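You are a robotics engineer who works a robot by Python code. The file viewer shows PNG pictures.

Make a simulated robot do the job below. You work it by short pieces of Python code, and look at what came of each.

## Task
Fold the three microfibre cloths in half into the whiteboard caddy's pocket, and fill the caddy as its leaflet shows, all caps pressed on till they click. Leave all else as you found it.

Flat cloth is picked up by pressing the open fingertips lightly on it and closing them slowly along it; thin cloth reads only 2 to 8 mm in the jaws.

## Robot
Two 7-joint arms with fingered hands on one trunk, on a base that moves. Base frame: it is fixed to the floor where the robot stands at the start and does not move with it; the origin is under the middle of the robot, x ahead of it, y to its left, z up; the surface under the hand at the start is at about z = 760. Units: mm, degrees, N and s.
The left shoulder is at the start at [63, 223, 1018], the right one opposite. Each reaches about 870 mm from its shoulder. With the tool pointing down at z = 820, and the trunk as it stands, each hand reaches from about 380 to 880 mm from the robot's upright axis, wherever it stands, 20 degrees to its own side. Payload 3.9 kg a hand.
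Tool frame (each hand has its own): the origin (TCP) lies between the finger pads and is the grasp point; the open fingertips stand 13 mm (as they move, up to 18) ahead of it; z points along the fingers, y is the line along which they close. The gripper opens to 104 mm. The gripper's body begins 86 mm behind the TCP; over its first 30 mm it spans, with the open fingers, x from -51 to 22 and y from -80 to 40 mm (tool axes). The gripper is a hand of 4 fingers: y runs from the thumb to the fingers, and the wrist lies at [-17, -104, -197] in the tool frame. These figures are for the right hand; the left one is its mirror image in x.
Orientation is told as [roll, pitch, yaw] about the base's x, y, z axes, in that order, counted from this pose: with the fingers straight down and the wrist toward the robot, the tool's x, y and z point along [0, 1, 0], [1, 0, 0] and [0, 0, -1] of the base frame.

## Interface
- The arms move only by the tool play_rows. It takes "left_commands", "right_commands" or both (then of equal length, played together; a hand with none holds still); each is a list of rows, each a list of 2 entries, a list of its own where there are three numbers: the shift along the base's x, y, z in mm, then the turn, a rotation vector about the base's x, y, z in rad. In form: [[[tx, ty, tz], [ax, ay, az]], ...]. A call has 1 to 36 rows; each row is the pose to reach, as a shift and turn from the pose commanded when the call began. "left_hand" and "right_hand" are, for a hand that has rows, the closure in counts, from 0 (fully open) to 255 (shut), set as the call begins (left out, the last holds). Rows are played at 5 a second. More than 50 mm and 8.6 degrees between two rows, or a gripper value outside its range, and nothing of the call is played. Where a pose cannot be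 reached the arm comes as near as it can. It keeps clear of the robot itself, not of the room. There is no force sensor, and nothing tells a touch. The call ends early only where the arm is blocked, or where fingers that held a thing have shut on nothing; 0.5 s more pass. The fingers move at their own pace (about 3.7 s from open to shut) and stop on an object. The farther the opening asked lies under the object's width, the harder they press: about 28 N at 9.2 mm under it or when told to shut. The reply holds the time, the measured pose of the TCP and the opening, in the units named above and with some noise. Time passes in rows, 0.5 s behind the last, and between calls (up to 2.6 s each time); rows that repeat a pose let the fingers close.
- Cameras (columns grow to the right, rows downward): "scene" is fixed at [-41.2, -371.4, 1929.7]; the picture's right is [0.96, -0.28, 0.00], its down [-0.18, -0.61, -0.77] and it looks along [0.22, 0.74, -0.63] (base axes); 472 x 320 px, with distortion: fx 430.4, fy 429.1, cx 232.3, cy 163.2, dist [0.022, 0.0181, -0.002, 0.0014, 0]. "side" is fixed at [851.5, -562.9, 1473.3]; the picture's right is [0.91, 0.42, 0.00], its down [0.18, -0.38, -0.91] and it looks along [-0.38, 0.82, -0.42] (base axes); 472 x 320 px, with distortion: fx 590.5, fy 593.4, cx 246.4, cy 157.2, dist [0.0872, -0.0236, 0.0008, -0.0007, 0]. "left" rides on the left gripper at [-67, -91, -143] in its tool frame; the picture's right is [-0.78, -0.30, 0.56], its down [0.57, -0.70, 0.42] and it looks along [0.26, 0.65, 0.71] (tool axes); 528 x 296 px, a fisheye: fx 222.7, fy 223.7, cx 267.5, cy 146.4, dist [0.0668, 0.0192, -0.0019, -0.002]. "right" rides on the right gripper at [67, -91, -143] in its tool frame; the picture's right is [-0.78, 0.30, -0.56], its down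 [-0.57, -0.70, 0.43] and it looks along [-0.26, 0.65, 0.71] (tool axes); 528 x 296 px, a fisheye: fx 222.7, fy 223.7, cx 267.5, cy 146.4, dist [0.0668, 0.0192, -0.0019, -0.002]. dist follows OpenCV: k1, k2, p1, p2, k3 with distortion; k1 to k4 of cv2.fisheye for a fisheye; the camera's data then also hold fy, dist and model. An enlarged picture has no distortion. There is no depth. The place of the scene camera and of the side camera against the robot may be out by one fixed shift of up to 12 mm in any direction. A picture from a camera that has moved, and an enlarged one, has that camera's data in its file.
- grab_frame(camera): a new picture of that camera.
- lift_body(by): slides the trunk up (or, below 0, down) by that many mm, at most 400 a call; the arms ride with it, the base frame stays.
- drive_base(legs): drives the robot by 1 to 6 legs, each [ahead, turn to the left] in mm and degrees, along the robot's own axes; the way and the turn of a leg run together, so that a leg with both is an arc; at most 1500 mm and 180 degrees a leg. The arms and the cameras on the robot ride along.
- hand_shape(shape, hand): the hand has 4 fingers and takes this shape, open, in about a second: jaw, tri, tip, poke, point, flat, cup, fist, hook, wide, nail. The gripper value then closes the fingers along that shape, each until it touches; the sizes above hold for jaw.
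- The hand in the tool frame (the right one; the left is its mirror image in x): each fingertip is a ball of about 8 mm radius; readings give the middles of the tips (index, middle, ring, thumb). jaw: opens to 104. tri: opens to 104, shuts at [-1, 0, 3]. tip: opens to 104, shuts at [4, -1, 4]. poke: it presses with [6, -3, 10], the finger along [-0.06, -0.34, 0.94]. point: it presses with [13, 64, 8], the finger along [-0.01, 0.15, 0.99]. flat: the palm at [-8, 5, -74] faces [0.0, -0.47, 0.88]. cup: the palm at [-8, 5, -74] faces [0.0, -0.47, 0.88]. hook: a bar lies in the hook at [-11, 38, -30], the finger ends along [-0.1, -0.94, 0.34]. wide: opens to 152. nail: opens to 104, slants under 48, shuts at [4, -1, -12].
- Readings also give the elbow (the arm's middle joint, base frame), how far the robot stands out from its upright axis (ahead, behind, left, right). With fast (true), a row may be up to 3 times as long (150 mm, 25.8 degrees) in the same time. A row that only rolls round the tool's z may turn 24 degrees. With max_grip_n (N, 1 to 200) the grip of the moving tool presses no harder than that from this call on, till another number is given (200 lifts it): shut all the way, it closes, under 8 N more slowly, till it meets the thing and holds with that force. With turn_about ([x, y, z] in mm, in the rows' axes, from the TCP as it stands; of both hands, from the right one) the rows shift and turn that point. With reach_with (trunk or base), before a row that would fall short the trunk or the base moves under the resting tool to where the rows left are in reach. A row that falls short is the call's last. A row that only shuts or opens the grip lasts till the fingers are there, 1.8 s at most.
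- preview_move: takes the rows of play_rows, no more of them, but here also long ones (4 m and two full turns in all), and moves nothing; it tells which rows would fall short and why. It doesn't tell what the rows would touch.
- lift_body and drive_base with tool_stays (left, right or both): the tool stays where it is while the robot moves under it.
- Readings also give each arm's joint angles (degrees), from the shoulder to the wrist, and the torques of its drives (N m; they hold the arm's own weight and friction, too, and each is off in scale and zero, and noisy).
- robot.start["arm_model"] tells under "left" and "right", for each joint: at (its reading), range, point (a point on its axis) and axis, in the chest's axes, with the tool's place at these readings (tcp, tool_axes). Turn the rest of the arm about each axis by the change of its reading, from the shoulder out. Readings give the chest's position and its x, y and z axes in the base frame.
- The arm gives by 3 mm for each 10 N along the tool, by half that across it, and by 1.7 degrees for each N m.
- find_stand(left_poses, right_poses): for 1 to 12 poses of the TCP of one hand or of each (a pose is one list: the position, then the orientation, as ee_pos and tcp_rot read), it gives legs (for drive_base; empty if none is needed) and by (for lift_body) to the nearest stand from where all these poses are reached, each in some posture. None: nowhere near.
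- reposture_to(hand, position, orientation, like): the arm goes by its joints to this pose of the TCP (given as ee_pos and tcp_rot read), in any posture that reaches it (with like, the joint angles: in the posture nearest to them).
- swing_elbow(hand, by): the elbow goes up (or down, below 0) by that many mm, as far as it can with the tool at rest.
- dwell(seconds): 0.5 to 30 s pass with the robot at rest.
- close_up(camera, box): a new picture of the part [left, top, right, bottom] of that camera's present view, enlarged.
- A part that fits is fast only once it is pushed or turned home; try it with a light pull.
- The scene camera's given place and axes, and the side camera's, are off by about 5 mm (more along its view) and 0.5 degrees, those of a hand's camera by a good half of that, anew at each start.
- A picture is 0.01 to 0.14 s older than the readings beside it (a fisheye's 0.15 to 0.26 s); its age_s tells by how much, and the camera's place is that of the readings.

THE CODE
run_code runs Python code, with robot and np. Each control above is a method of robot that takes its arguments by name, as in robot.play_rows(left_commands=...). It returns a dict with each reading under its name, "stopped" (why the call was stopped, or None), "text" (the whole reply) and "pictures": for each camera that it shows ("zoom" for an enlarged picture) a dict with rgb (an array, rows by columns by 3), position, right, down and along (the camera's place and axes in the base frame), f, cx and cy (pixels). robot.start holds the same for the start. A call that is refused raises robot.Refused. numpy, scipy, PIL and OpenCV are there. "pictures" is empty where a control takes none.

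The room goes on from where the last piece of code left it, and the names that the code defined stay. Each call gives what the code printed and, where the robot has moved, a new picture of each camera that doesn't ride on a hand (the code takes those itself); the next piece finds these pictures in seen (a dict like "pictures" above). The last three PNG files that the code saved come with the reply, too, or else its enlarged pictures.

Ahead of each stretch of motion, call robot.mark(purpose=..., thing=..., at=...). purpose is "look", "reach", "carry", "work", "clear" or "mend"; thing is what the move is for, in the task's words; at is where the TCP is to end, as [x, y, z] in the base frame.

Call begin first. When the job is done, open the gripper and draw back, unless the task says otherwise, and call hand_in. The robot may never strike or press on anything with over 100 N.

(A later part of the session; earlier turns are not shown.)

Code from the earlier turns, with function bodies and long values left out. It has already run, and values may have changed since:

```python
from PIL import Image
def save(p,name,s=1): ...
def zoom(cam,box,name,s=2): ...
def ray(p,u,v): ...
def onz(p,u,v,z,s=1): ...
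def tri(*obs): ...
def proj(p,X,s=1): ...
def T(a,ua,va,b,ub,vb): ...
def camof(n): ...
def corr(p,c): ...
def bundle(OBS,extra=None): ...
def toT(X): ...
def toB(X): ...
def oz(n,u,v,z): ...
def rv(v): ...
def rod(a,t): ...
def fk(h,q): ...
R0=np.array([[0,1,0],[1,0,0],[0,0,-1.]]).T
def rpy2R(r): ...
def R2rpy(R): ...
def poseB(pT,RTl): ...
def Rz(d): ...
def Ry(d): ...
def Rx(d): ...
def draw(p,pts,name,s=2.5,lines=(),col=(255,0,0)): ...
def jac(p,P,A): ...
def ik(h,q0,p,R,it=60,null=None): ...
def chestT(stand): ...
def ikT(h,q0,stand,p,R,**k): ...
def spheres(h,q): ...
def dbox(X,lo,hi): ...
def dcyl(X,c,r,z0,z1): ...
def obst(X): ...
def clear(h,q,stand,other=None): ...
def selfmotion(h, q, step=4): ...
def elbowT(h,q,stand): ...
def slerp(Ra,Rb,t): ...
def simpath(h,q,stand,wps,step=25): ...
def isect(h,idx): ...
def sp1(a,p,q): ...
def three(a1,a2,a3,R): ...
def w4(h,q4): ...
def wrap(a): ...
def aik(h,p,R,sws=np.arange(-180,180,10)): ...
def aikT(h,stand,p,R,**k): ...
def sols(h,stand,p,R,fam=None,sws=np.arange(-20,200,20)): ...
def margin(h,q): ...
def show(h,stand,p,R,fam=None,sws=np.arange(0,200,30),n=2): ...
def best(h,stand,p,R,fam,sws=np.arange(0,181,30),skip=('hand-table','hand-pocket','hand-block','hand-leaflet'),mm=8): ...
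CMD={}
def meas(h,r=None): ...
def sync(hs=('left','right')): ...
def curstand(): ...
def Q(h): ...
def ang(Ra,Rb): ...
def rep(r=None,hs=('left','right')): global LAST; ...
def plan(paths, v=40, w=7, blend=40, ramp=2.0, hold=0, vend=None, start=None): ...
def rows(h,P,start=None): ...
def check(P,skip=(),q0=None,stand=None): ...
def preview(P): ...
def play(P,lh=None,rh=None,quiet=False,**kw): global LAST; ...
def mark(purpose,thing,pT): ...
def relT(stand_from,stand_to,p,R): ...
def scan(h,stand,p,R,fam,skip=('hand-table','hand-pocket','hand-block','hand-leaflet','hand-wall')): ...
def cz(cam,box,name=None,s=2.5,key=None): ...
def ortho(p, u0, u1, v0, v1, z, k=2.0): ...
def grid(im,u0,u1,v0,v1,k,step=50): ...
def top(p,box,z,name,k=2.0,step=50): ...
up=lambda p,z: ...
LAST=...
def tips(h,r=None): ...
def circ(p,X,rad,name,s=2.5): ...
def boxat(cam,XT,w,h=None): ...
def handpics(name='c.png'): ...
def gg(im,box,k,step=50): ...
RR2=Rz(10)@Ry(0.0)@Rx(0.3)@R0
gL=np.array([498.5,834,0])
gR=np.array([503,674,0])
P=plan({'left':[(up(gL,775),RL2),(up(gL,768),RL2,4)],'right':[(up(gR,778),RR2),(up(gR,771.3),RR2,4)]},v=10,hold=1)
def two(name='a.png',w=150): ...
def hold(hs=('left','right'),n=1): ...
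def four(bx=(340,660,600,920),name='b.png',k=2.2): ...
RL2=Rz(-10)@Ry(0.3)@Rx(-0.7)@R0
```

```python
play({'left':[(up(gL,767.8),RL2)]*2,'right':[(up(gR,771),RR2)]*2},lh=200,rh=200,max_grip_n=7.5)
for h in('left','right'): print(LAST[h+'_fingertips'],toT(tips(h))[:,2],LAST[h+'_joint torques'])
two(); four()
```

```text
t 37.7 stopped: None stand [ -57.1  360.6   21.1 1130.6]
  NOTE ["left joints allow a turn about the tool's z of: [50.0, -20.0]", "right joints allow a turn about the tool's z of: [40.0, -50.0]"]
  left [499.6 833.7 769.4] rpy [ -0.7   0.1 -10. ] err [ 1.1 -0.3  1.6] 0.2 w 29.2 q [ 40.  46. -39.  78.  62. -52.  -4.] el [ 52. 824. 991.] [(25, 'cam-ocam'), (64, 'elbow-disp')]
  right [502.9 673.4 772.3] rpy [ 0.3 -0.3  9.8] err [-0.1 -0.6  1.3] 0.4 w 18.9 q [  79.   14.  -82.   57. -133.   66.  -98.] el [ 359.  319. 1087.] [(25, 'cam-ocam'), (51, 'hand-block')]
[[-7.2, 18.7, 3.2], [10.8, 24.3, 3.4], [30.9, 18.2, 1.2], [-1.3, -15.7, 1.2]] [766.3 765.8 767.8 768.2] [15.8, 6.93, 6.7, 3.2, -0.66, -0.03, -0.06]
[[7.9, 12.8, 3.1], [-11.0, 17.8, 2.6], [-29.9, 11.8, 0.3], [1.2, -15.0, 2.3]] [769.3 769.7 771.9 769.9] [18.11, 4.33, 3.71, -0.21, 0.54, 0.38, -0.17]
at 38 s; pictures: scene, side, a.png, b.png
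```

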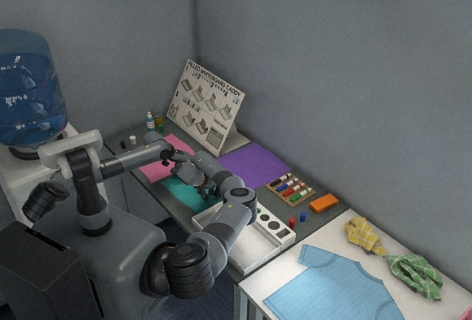

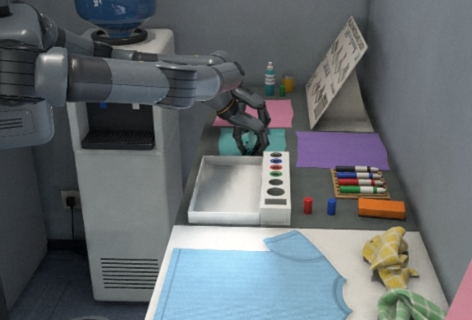

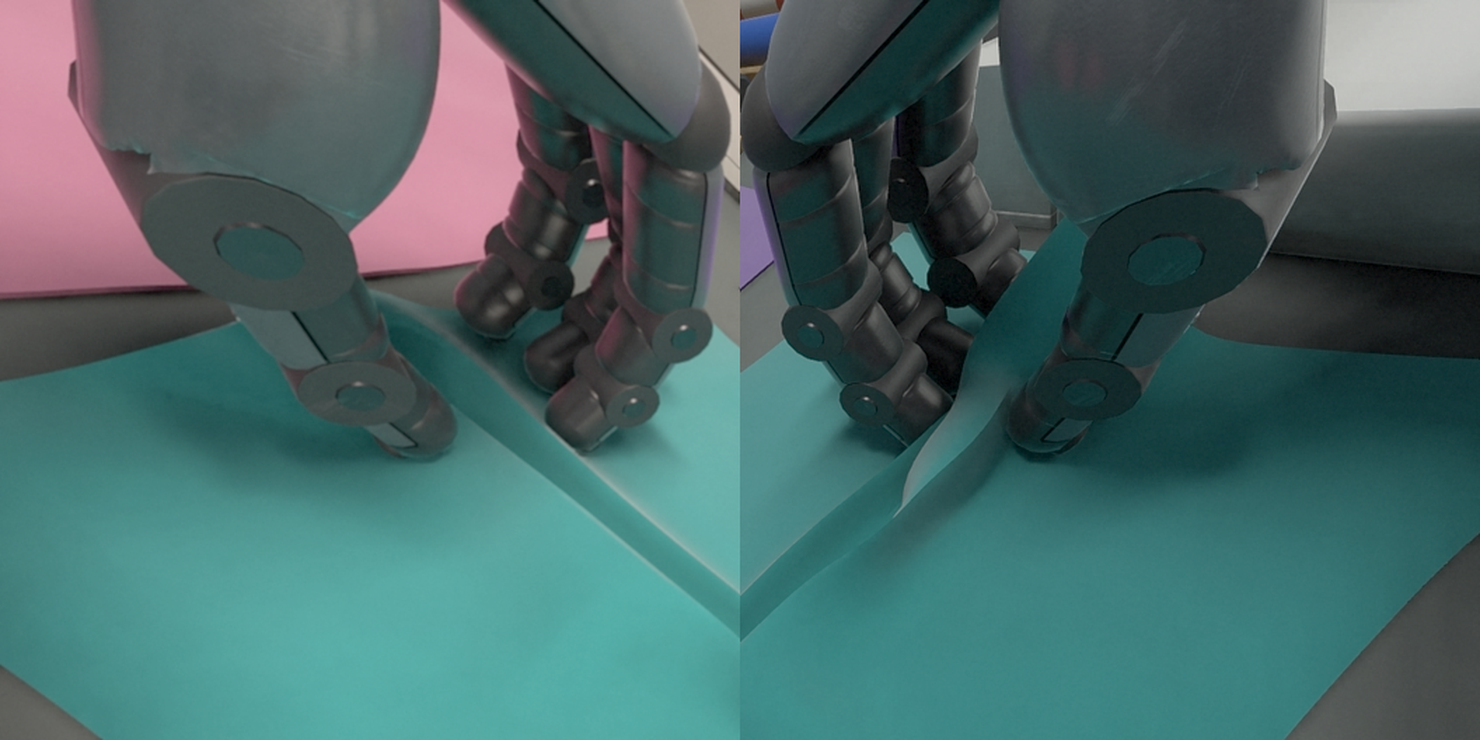

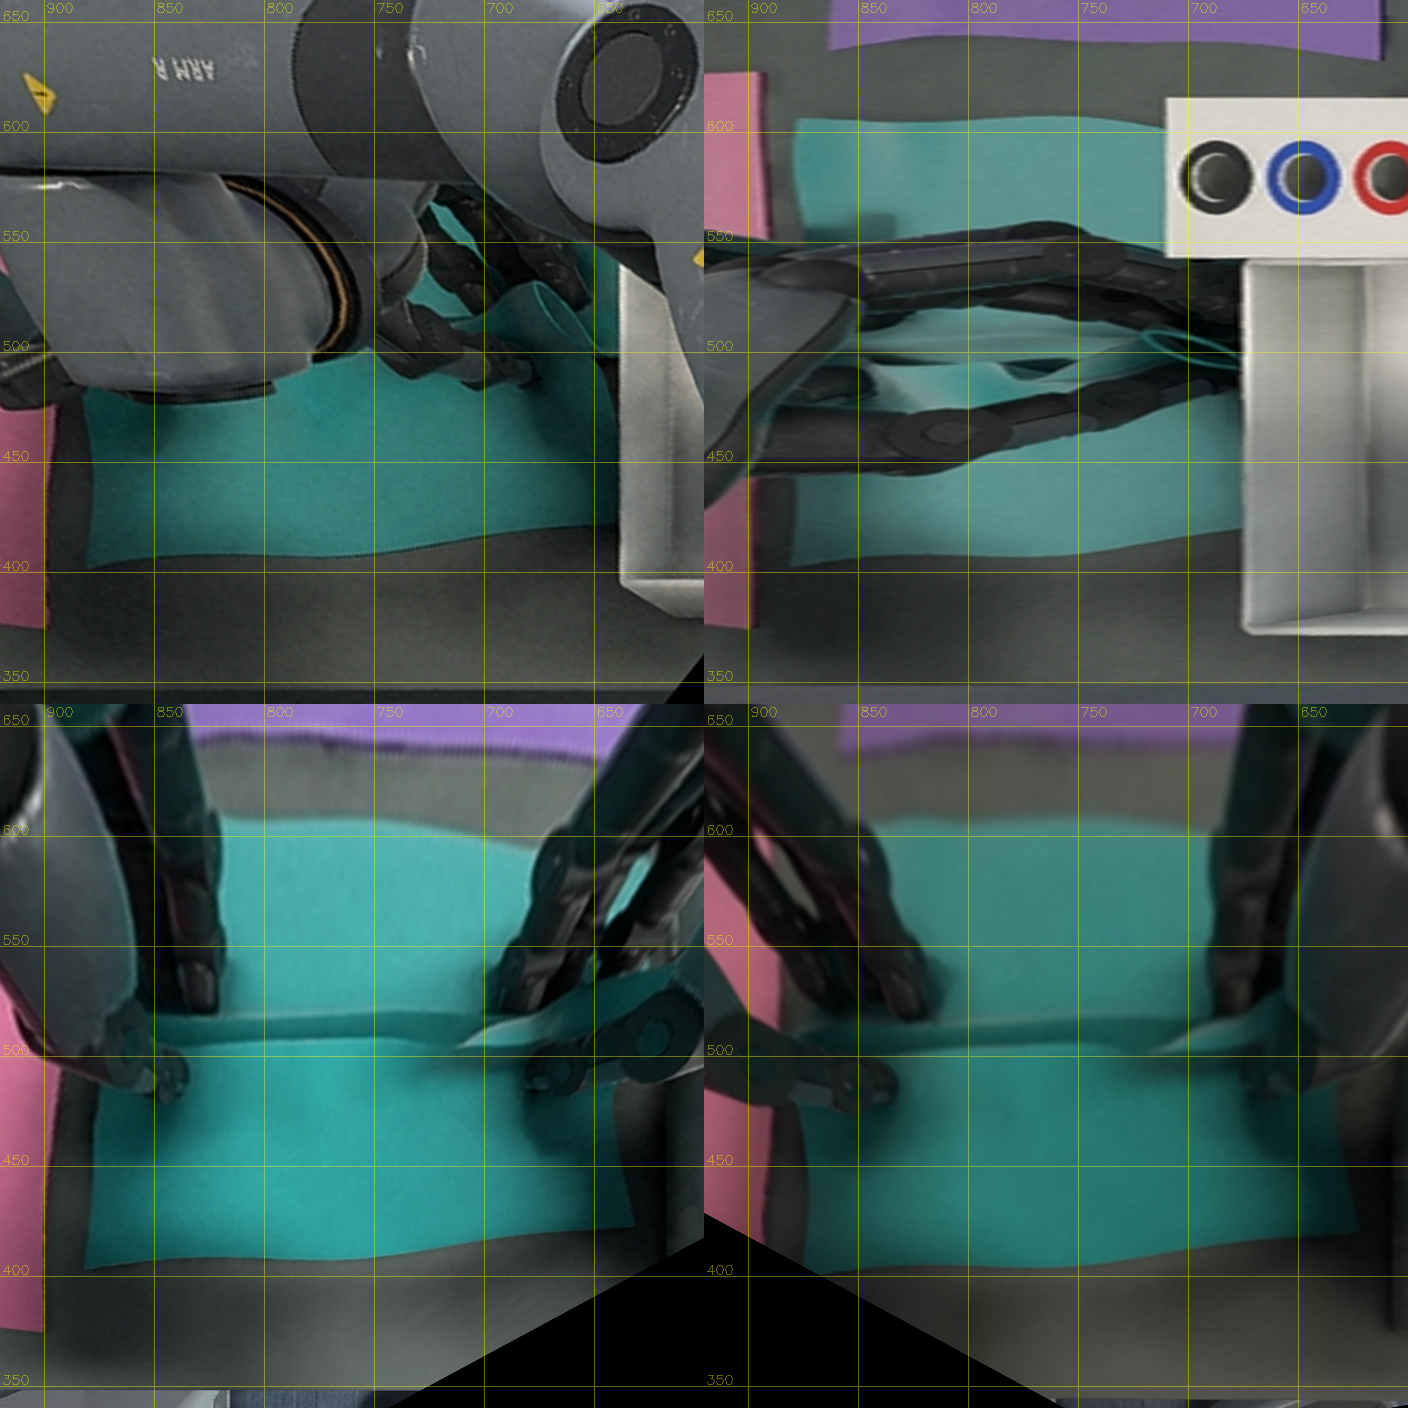

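```python
play(hold(n=2),lh=255,rh=255,max_grip_n=14)
for h in('left','right'): print(LAST[h+'_fingertips'],toT(tips(h))[:,2],LAST[h+'_joint torques'])
two(); four()
```

```text
t 39.0 stopped: None stand [ -57.1  360.6   21.1 1130.7]
  NOTE ["left joints allow a turn about the tool's z of: [50.0, -20.0]", "right joints allow a turn about the tool's z of: [40.0, -50.0]"]
  left [498.7 833.8 769.2] rpy [-0.8  0.3 -9.9] err [ 0.2 -0.2  1.4] 0.1 w 13.2 q [ 40.  46. -39.  78.  62. -52.  -4.] el [ 51. 824. 991.] [(25, 'cam-ocam'), (64, 'elbow-disp')]
  right [502.5 673.6 772.1] rpy [ 0.3 -0.3  9.8] err [-0.5 -0.4  1.1] 0.4 w 10.3 q [  79.   14.  -82.   57. -133.   67.  -98.] el [ 359.  319. 1087.] [(25, 'cam-ocam'), (51, 'hand-block')]
[[-7.5, 10.5, 3.0], [10.8, 12.9, 3.1], [30.4, 10.4, 0.7], [-0.6, -5.6, -0.9]] [766.3 765.9 768.  770.1] [16.66, 7.67, 7.2, 3.57, -0.8, 0.18, -0.08]
[[7.7, 11.3, 2.8], [-10.8, 9.8, 2.9], [-30.2, 7.7, 0.3], [0.0, -6.5, -0.4]] [769.4 769.2 771.7 772.5] [18.58, 3.37, 4.61, -0.41, 0.43, 0.23, -0.13]
at 39 s; pictures: scene, side, a.png, b.png
```

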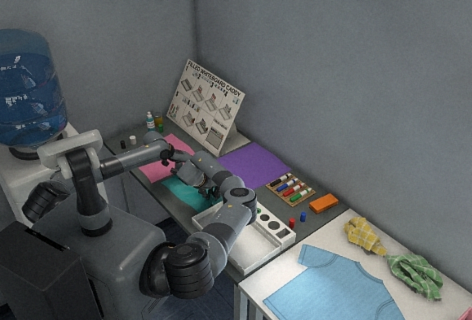

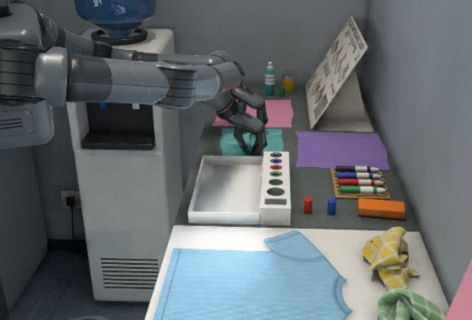

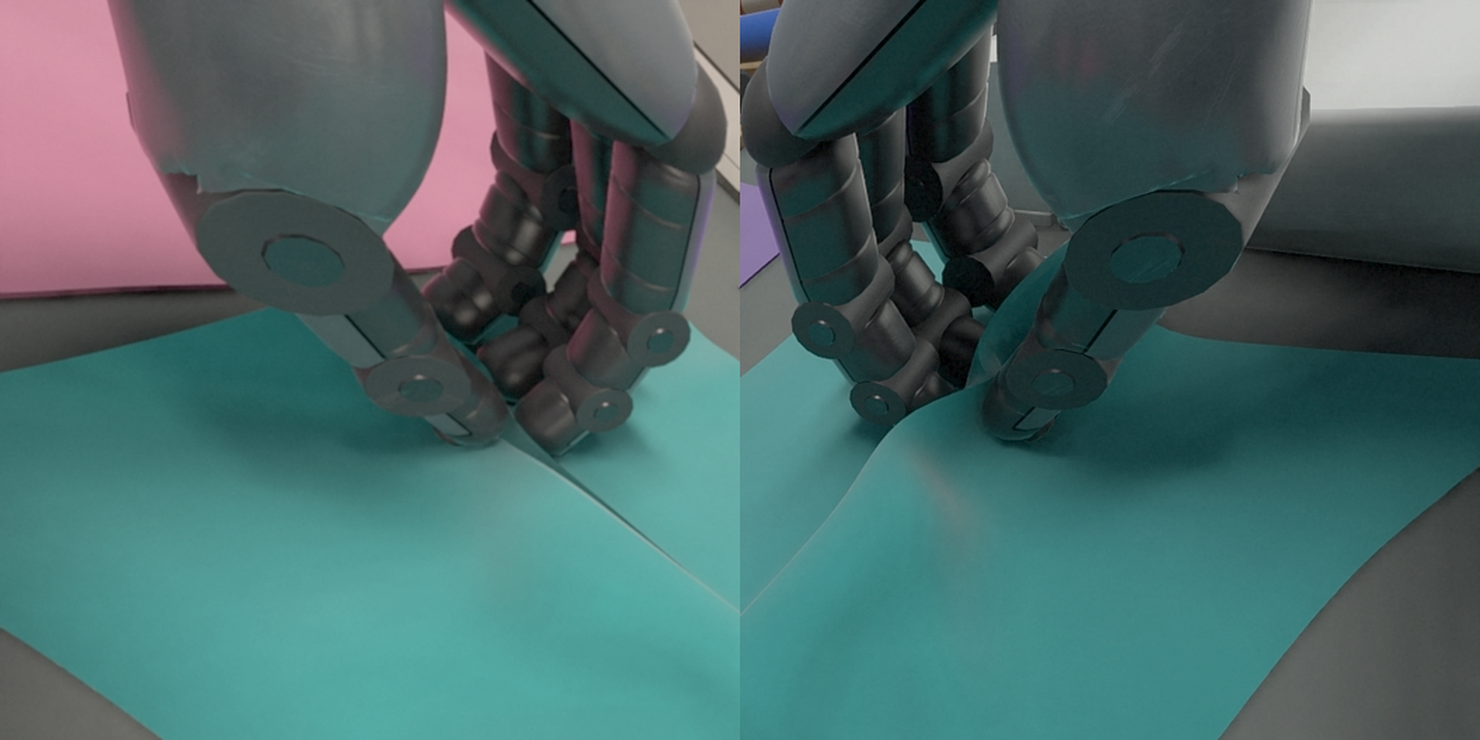

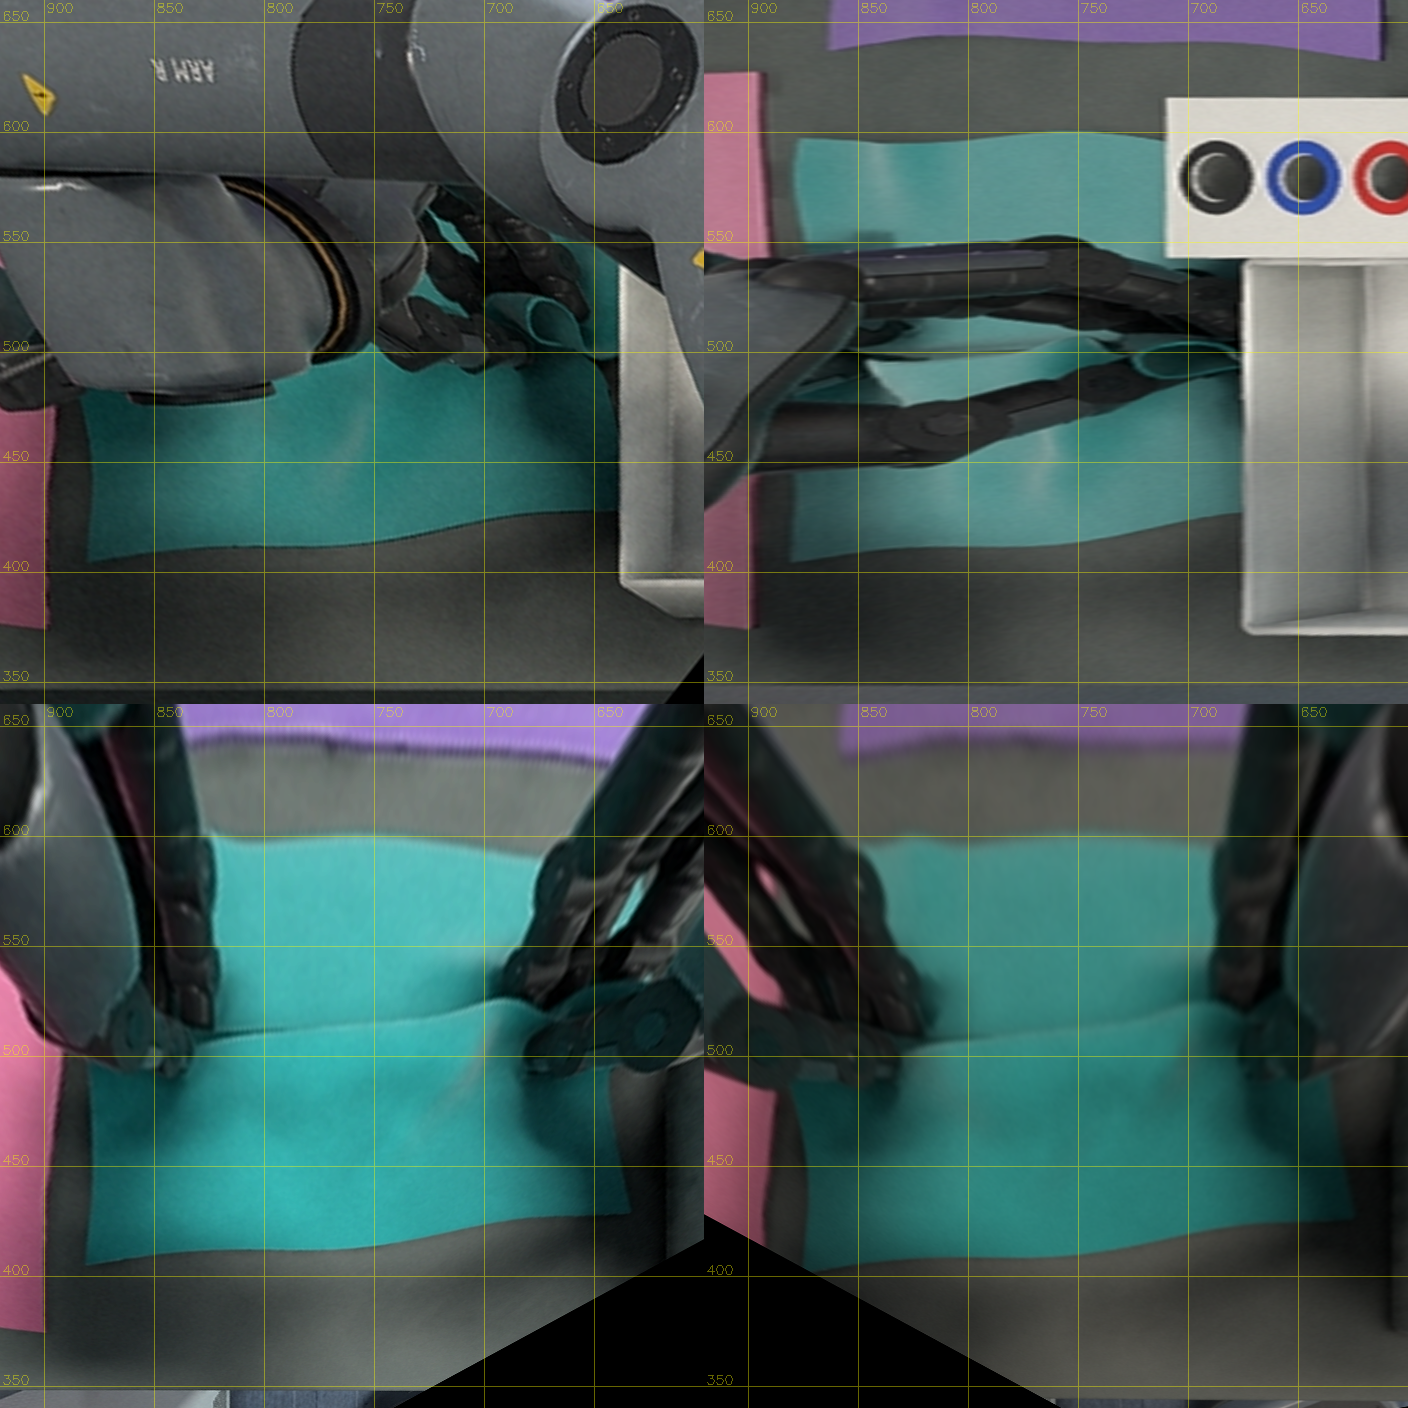

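```python
mark('work','teal microfibre cloth',up(gL,900))
def fp():
    for h in('left','right'): print(h,LAST[h+'_fingertips'])
P=plan({'left':[(up(gL,810)+[2,0,0],RL2)],'right':[(up(gR,813),RR2)]},v=7)
try: play(P)
except RuntimeError as e: print(e)
fp(); two(); c=cz('side',boxat('side',[495,760,790],110),'c.png'); c=cz('scene',boxat('scene',[495,740,790],100),'b.png')
```

```text
t 41.5 stopped: None stand [ -56.6  361.1   21.1 1130.6]
  NOTE ["left joints allow a turn about the tool's z of: [50.0, -20.0]", "right joints allow a turn about the tool's z of: [40.0, -50.0]"]
  left [500.4 834.  810.5] rpy [-0.9  0.3 -9.8] err [-0.1 -0.   0.5] 0.3 w 6.2 q [ 41.  48. -37.  82.  63. -57.  -2.] el [  51.  832. 1004.] [(24, 'cam-ocam'), (56, 'elbow-disp')]
  right [503.  674.4 812.8] rpy [ 0.3 -0.2  9.8] err [ 0.   0.4 -0.2] 0.3 w 7.0 q [  82.   17.  -80.   61. -130.   70.  -99.] el [ 367.  311. 1108.] [(24, 'cam-ocam'), (85, 'hand-block')]
left [[-8.4, 9.4, 3.7], [10.4, 9.6, 2.8], [29.9, 5.1, 1.1], [-0.6, -5.5, 0.7]]
right [[7.5, 10.4, 4.1], [-10.8, 9.5, 4.1], [-30.7, 4.9, 0.0], [0.1, -6.8, 0.5]]
at 41 s; pictures: scene, side, a.png, c.png, b.png
```

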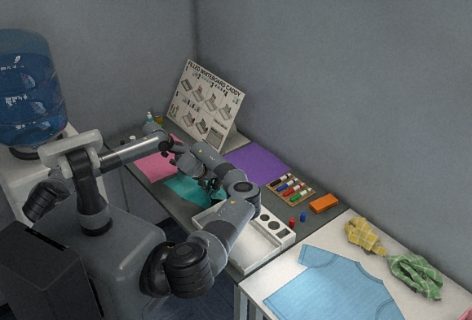

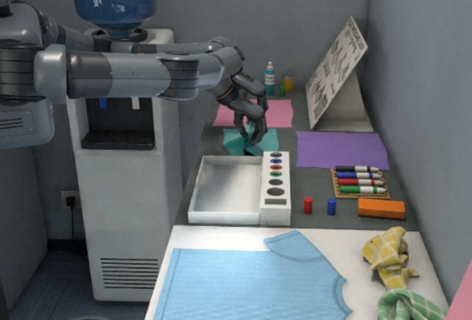

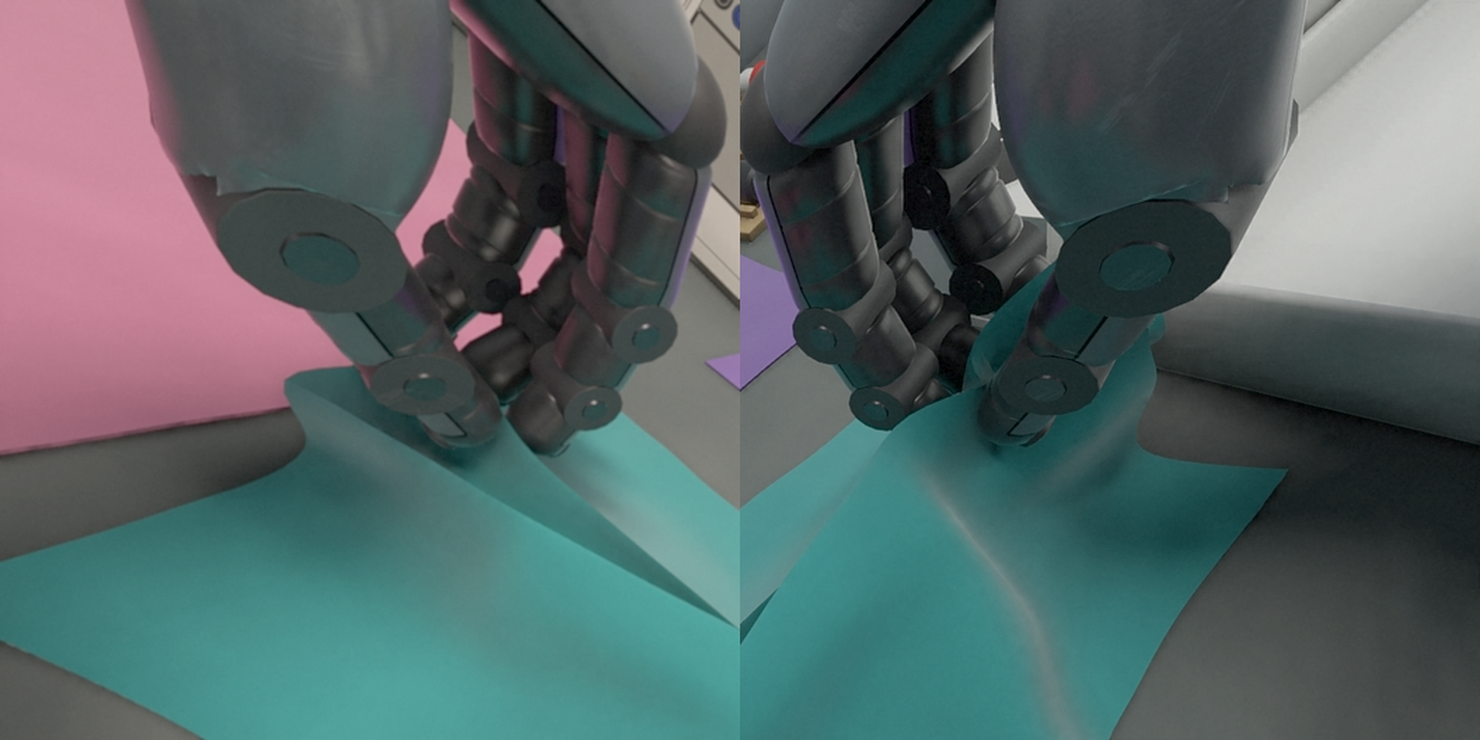

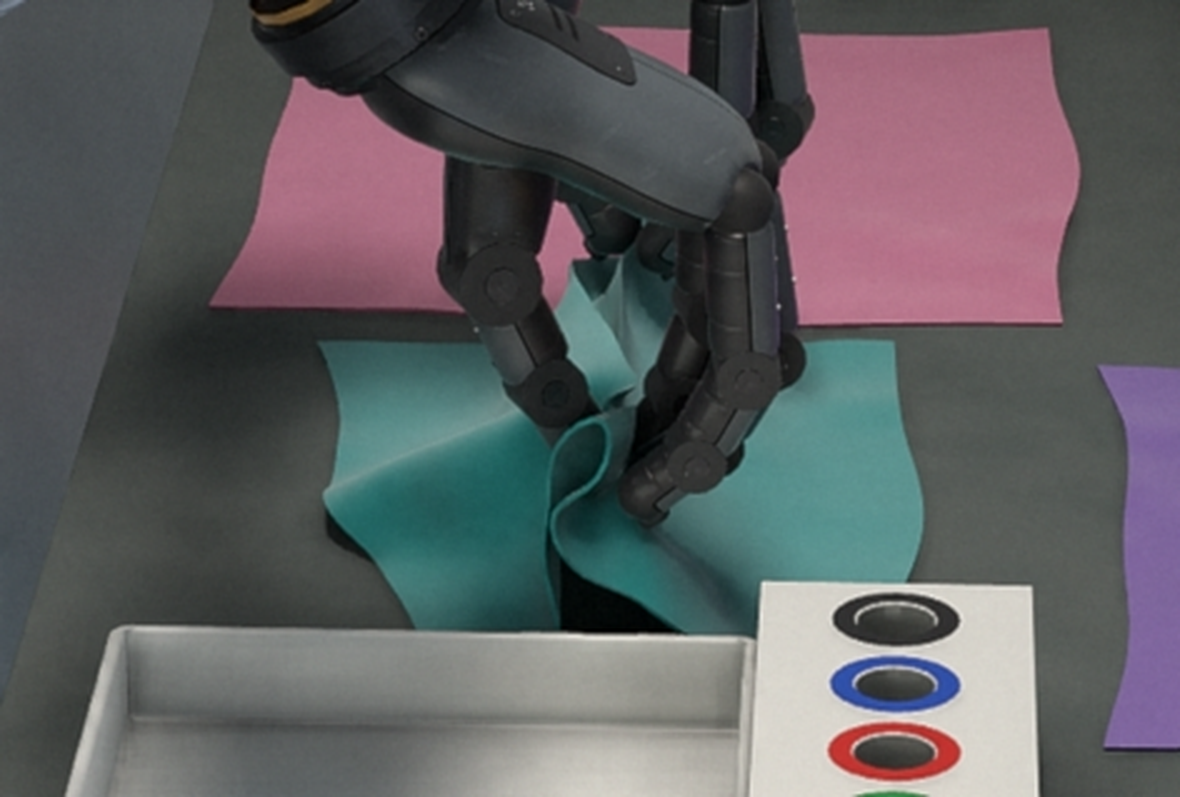

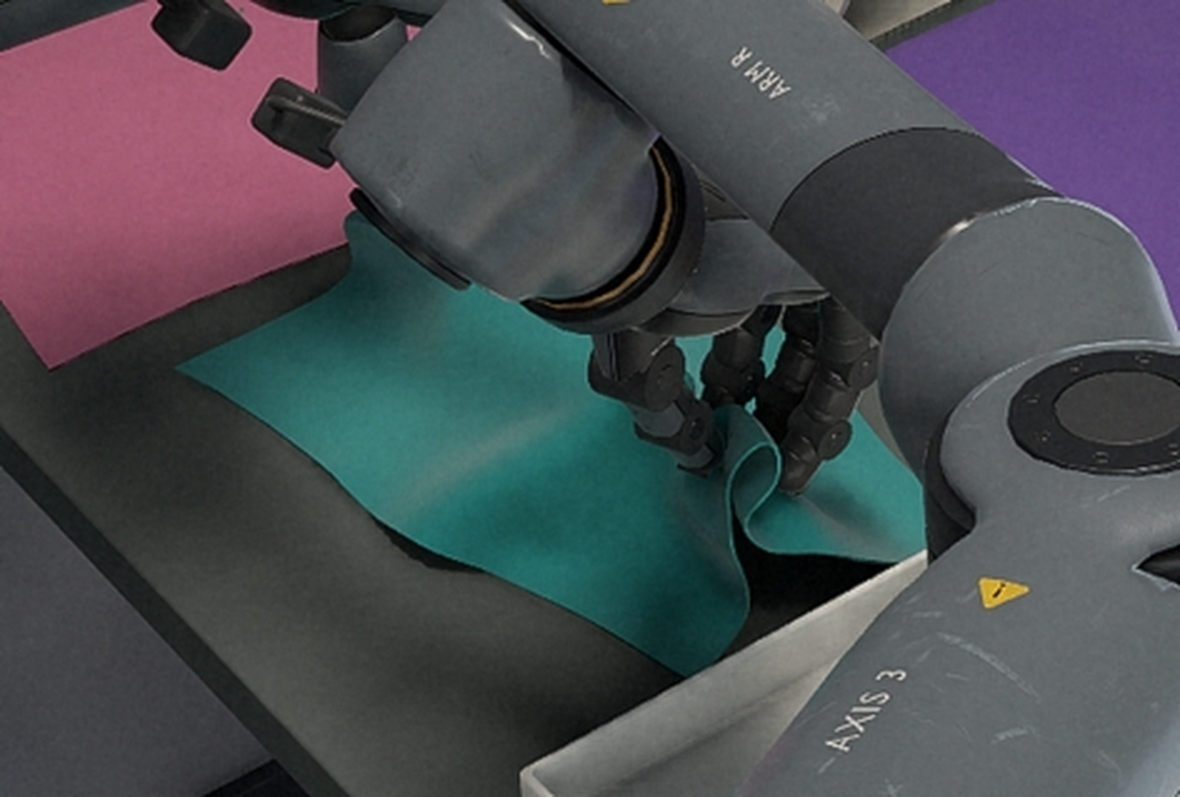

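```python
P=plan({'left':[([501,835,860],RL2),([503,836,920],RL2)],'right':[([503,673,862],RR2),([503,672,922],RR2)]},v=16)
check(P)
try: play(P)
except RuntimeError as e: print(e)
fp(); handpics('a.png'); c=cz('side',boxat('side',[495,760,850],130),'c.png'); c=cz('scene',boxat('scene',[495,750,850],110),'b.png')
```

```text
sim left rows 9 err 0.0 margin 48 q [ 48.  53. -33.  87.  68. -67.   1.] el [  60.  847. 1044.] [(25, 'cam-ocam', 0), (50, 'elbow-disp', 4), (53, 'elbow-jug', 8), (118, 'hand-table', 0)]
  sim right rows 9 err 0.1 margin 35 q [  90.   23.  -75.   67. -123.   78. -104.] el [ 377.  297. 1160.] [(25, 'cam-ocam', 0), (90, 'hand-block', 0), (98, 'hand-pocket', 0), (121, 'hand-table', 0)]
t 43.6 stopped: None stand [ -56.5  361.    21.1 1130.6]
  NOTE ["left joints allow a turn about the tool's z of: [60.0, -20.0]", "right joints allow a turn about the tool's z of: [50.0, -50.0]"]
  left [502.7 835.4 920.6] rpy [ -0.9   0.2 -10.2] err [-0.3 -0.6  0.6] 0.3 w 6.2 q [ 48.  52. -32.  87.  68. -68.   1.] el [  60.  846. 1043.] [(29, 'cam-ocam'), (53, 'elbow-disp')]
  right [502.8 672.6 922.6] rpy [ 0.4 -0.2  9.8] err [-0.2  0.6  0.6] 0.3 w 6.5 q [  90.   23.  -74.   67. -124.   79. -103.] el [ 376.  297. 1158.] [(29, 'cam-ocam'), (188, 'hand-block')]
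left [[-8.4, 9.4, 3.7], [10.4, 9.6, 2.8], [29.9, 5.1, 1.1], [-0.6, -5.5, 0.7]]
right [[7.5, 10.4, 4.1], [-10.8, 9.5, 4.1], [-30.0, 4.1, 0.1], [0.1, -6.8, 0.5]]
at 44 s; pictures: scene, side, a.png, c.png, b.png
```

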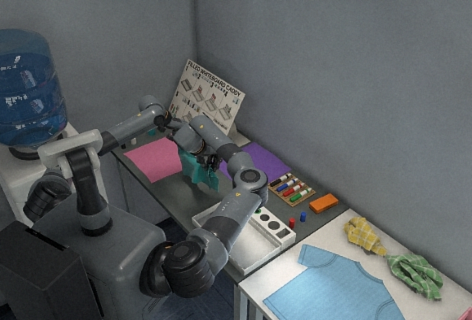

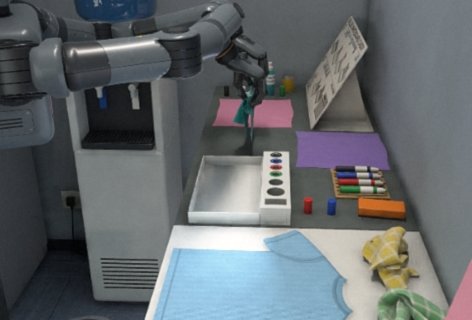

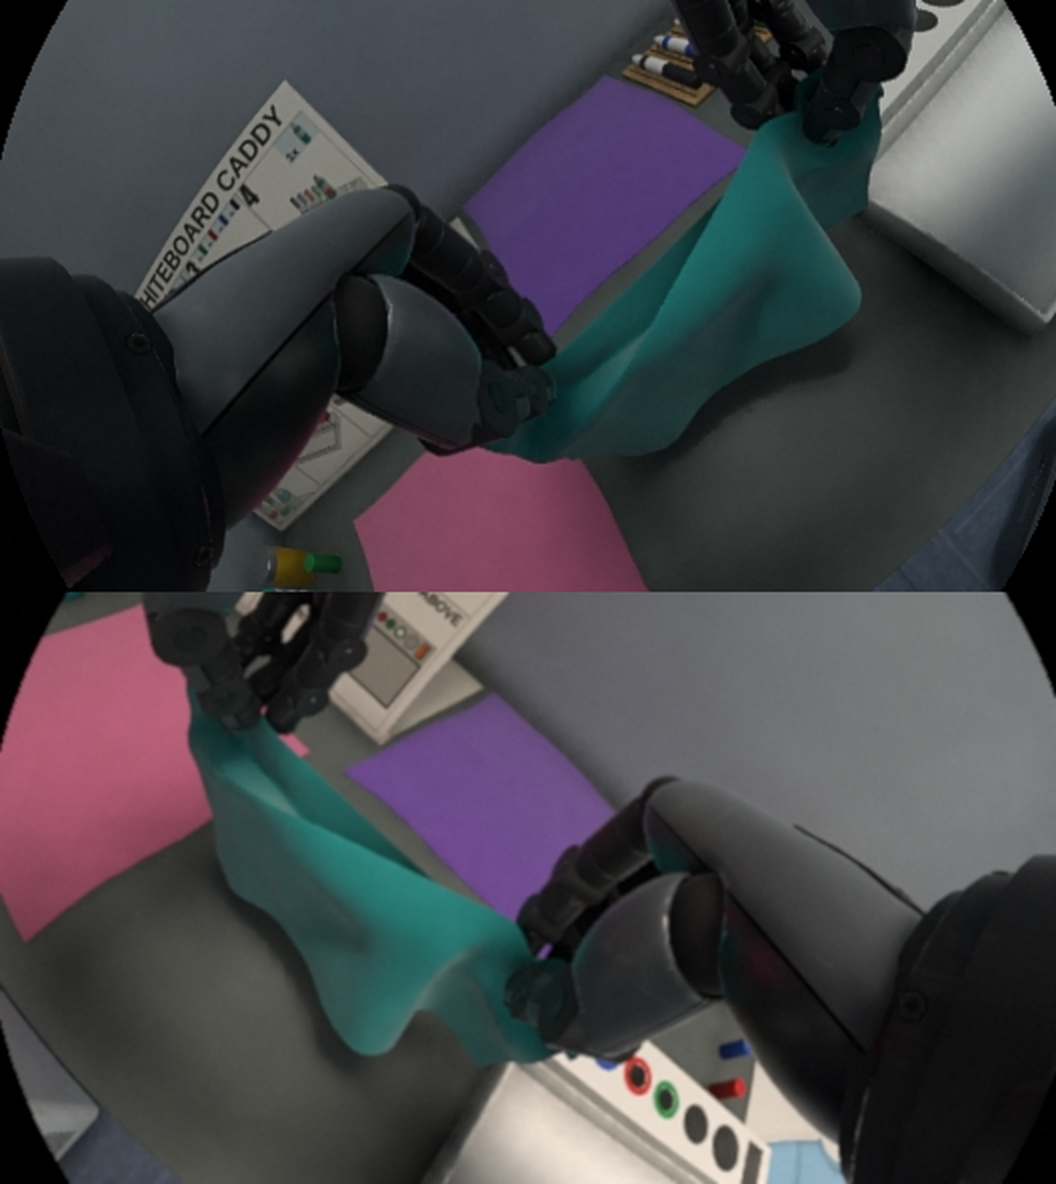

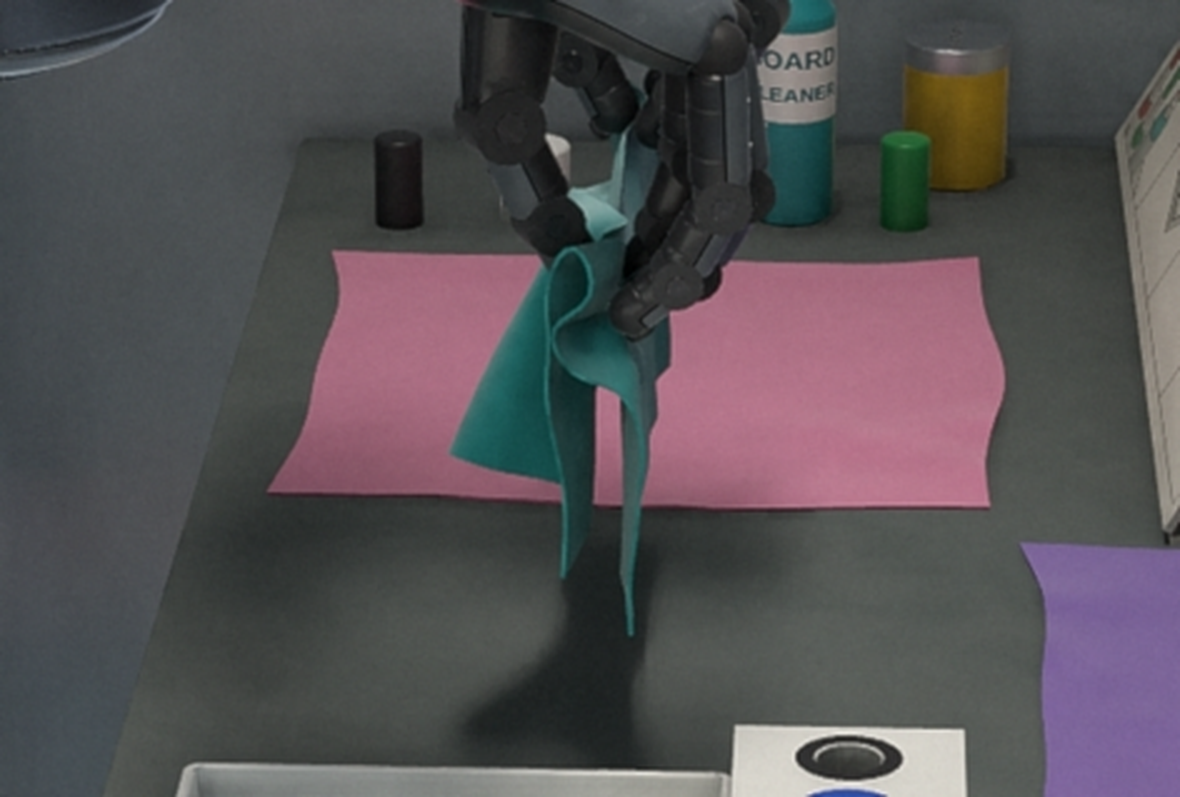

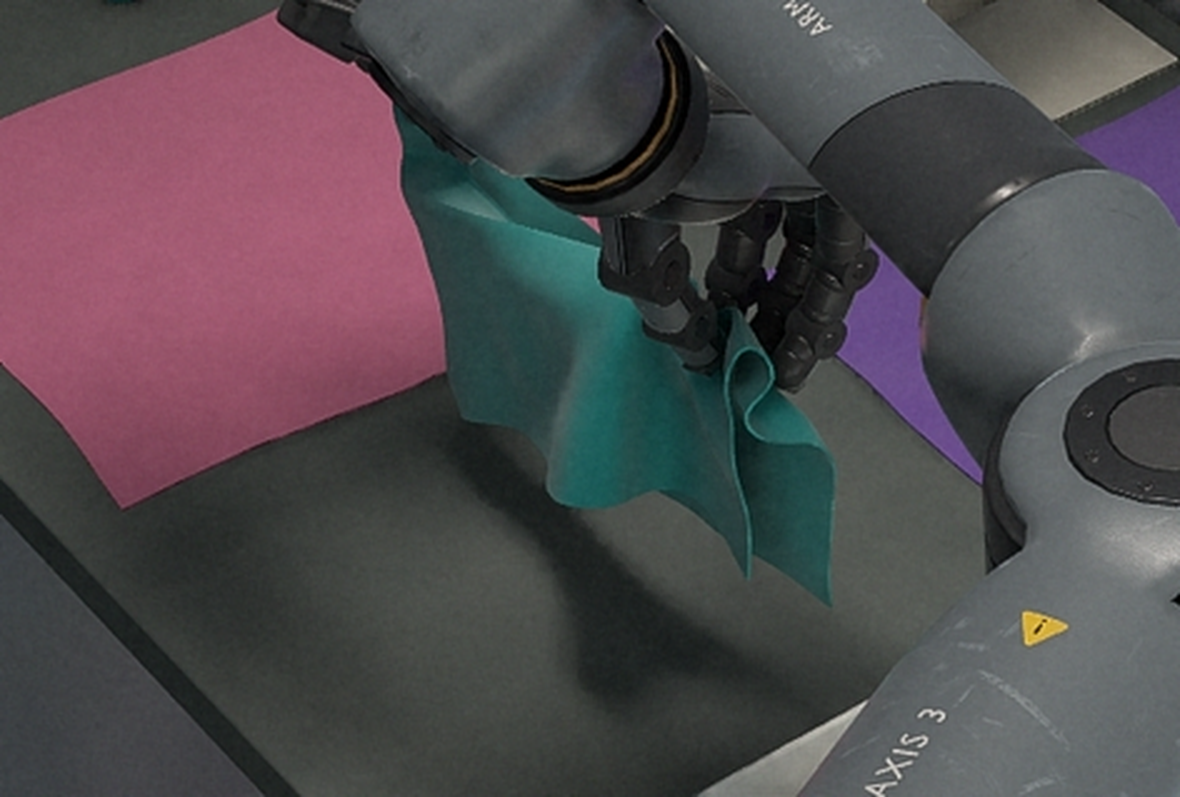

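```python
sd=cz('side',boxat('side',[495,760,850],130)); sc=cz('scene',boxat('scene',[495,750,850],110))
def t2(a,b): 
    X,e=tri((sd,*a,2.5),(sc,*b,2.5)); return toT(X),e
print('near R',t2((564,578),(748,578)),'far R',t2((631,635),(831,605)),'apex R',t2((572,247),(748,348)),'flare',t2((452,455),(553,490)))
mark('carry','teal microfibre cloth',[520,549,900])
P=plan({'left':[([512,760,965],RL2),([522,549,960],RL2)],'right':[([512,596,938],RR2),([522,385,933],RR2)]},v=30,ramp=3,blend=80)
check(P)
if preview(P):
    try: play(P)
    except RuntimeError as e: print(e)
fp(); handpics('a.png'); sd=cz('side',boxat('side',[495,460,860],170),'c.png'); sc=cz('scene',boxat('scene',[495,460,860],130),'b.png')
```

```text
near R (array([492.5, 650.5, 835. ]), [0.3, 0.3]) far R (array([513.5, 629.8, 825.3]), [0.0, 0.0]) apex R (array([495.2, 648.3, 941.1]), [0.2, 0.2]) flare (array([455.1, 716.4, 849.1]), [1.8, 1.8])
  sim left rows 13 err 0.1 margin 36 q [ 60.  32. -48. 103.  47. -79.  38.] el [ 152.  773. 1035.] [(29, 'cam-ocam', 0), (53, 'elbow-disp', 0), (54, 'elbow-jug', 0), (204, 'elbow-chest', 12)]
  sim right rows 13 err 0.0 margin 30 q [  78.   80.  -73.  114. -117.   69. -109.] el [ 339.   23. 1193.] [(29, 'cam-ocam', 0), (186, 'hand-block', 0), (194, 'elbow-chest', 0), (198, 'hand-pocket', 0)]
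  preview: every row is in reach
t 48.5 stopped: None stand [ -56.5  360.5   21.1 1130.8]
  NOTE ["left joints allow a turn about the tool's z of: [110.0, -40.0]", "right joints allow a turn about the tool's z of: [50.0, -40.0]"]
  left [521.3 547.7 960.1] rpy [ -0.6   0.4 -10.2] err [-0.7 -1.3  0.1] 0.2 w 6.2 q [ 60.  32. -48. 102.  48. -80.  38.] el [ 153.  773. 1035.] [(33, 'cam-ocam'), (120, 'elbow-disp')]
  right [521.5 384.9 934.3] rpy [ 0.4 -0.1 10. ] err [-0.5 -0.1  1.3] 0.1 w 6.5 q [  78.   80.  -73.  114. -117.   69. -109.] el [ 339.   23. 1195.] [(33, 'cam-ocam'), (193, 'hand-block')]
left [[-8.4, 9.4, 3.7], [10.4, 9.6, 2.8], [29.9, 5.1, 1.1], [-0.6, -5.5, 0.7]]
right [[7.5, 10.4, 4.1], [-10.8, 9.5, 4.1], [-30.0, 4.1, 0.1], [1.5, -7.1, 1.4]]
at 49 s; pictures: scene, side, a.png, c.png, b.png
```

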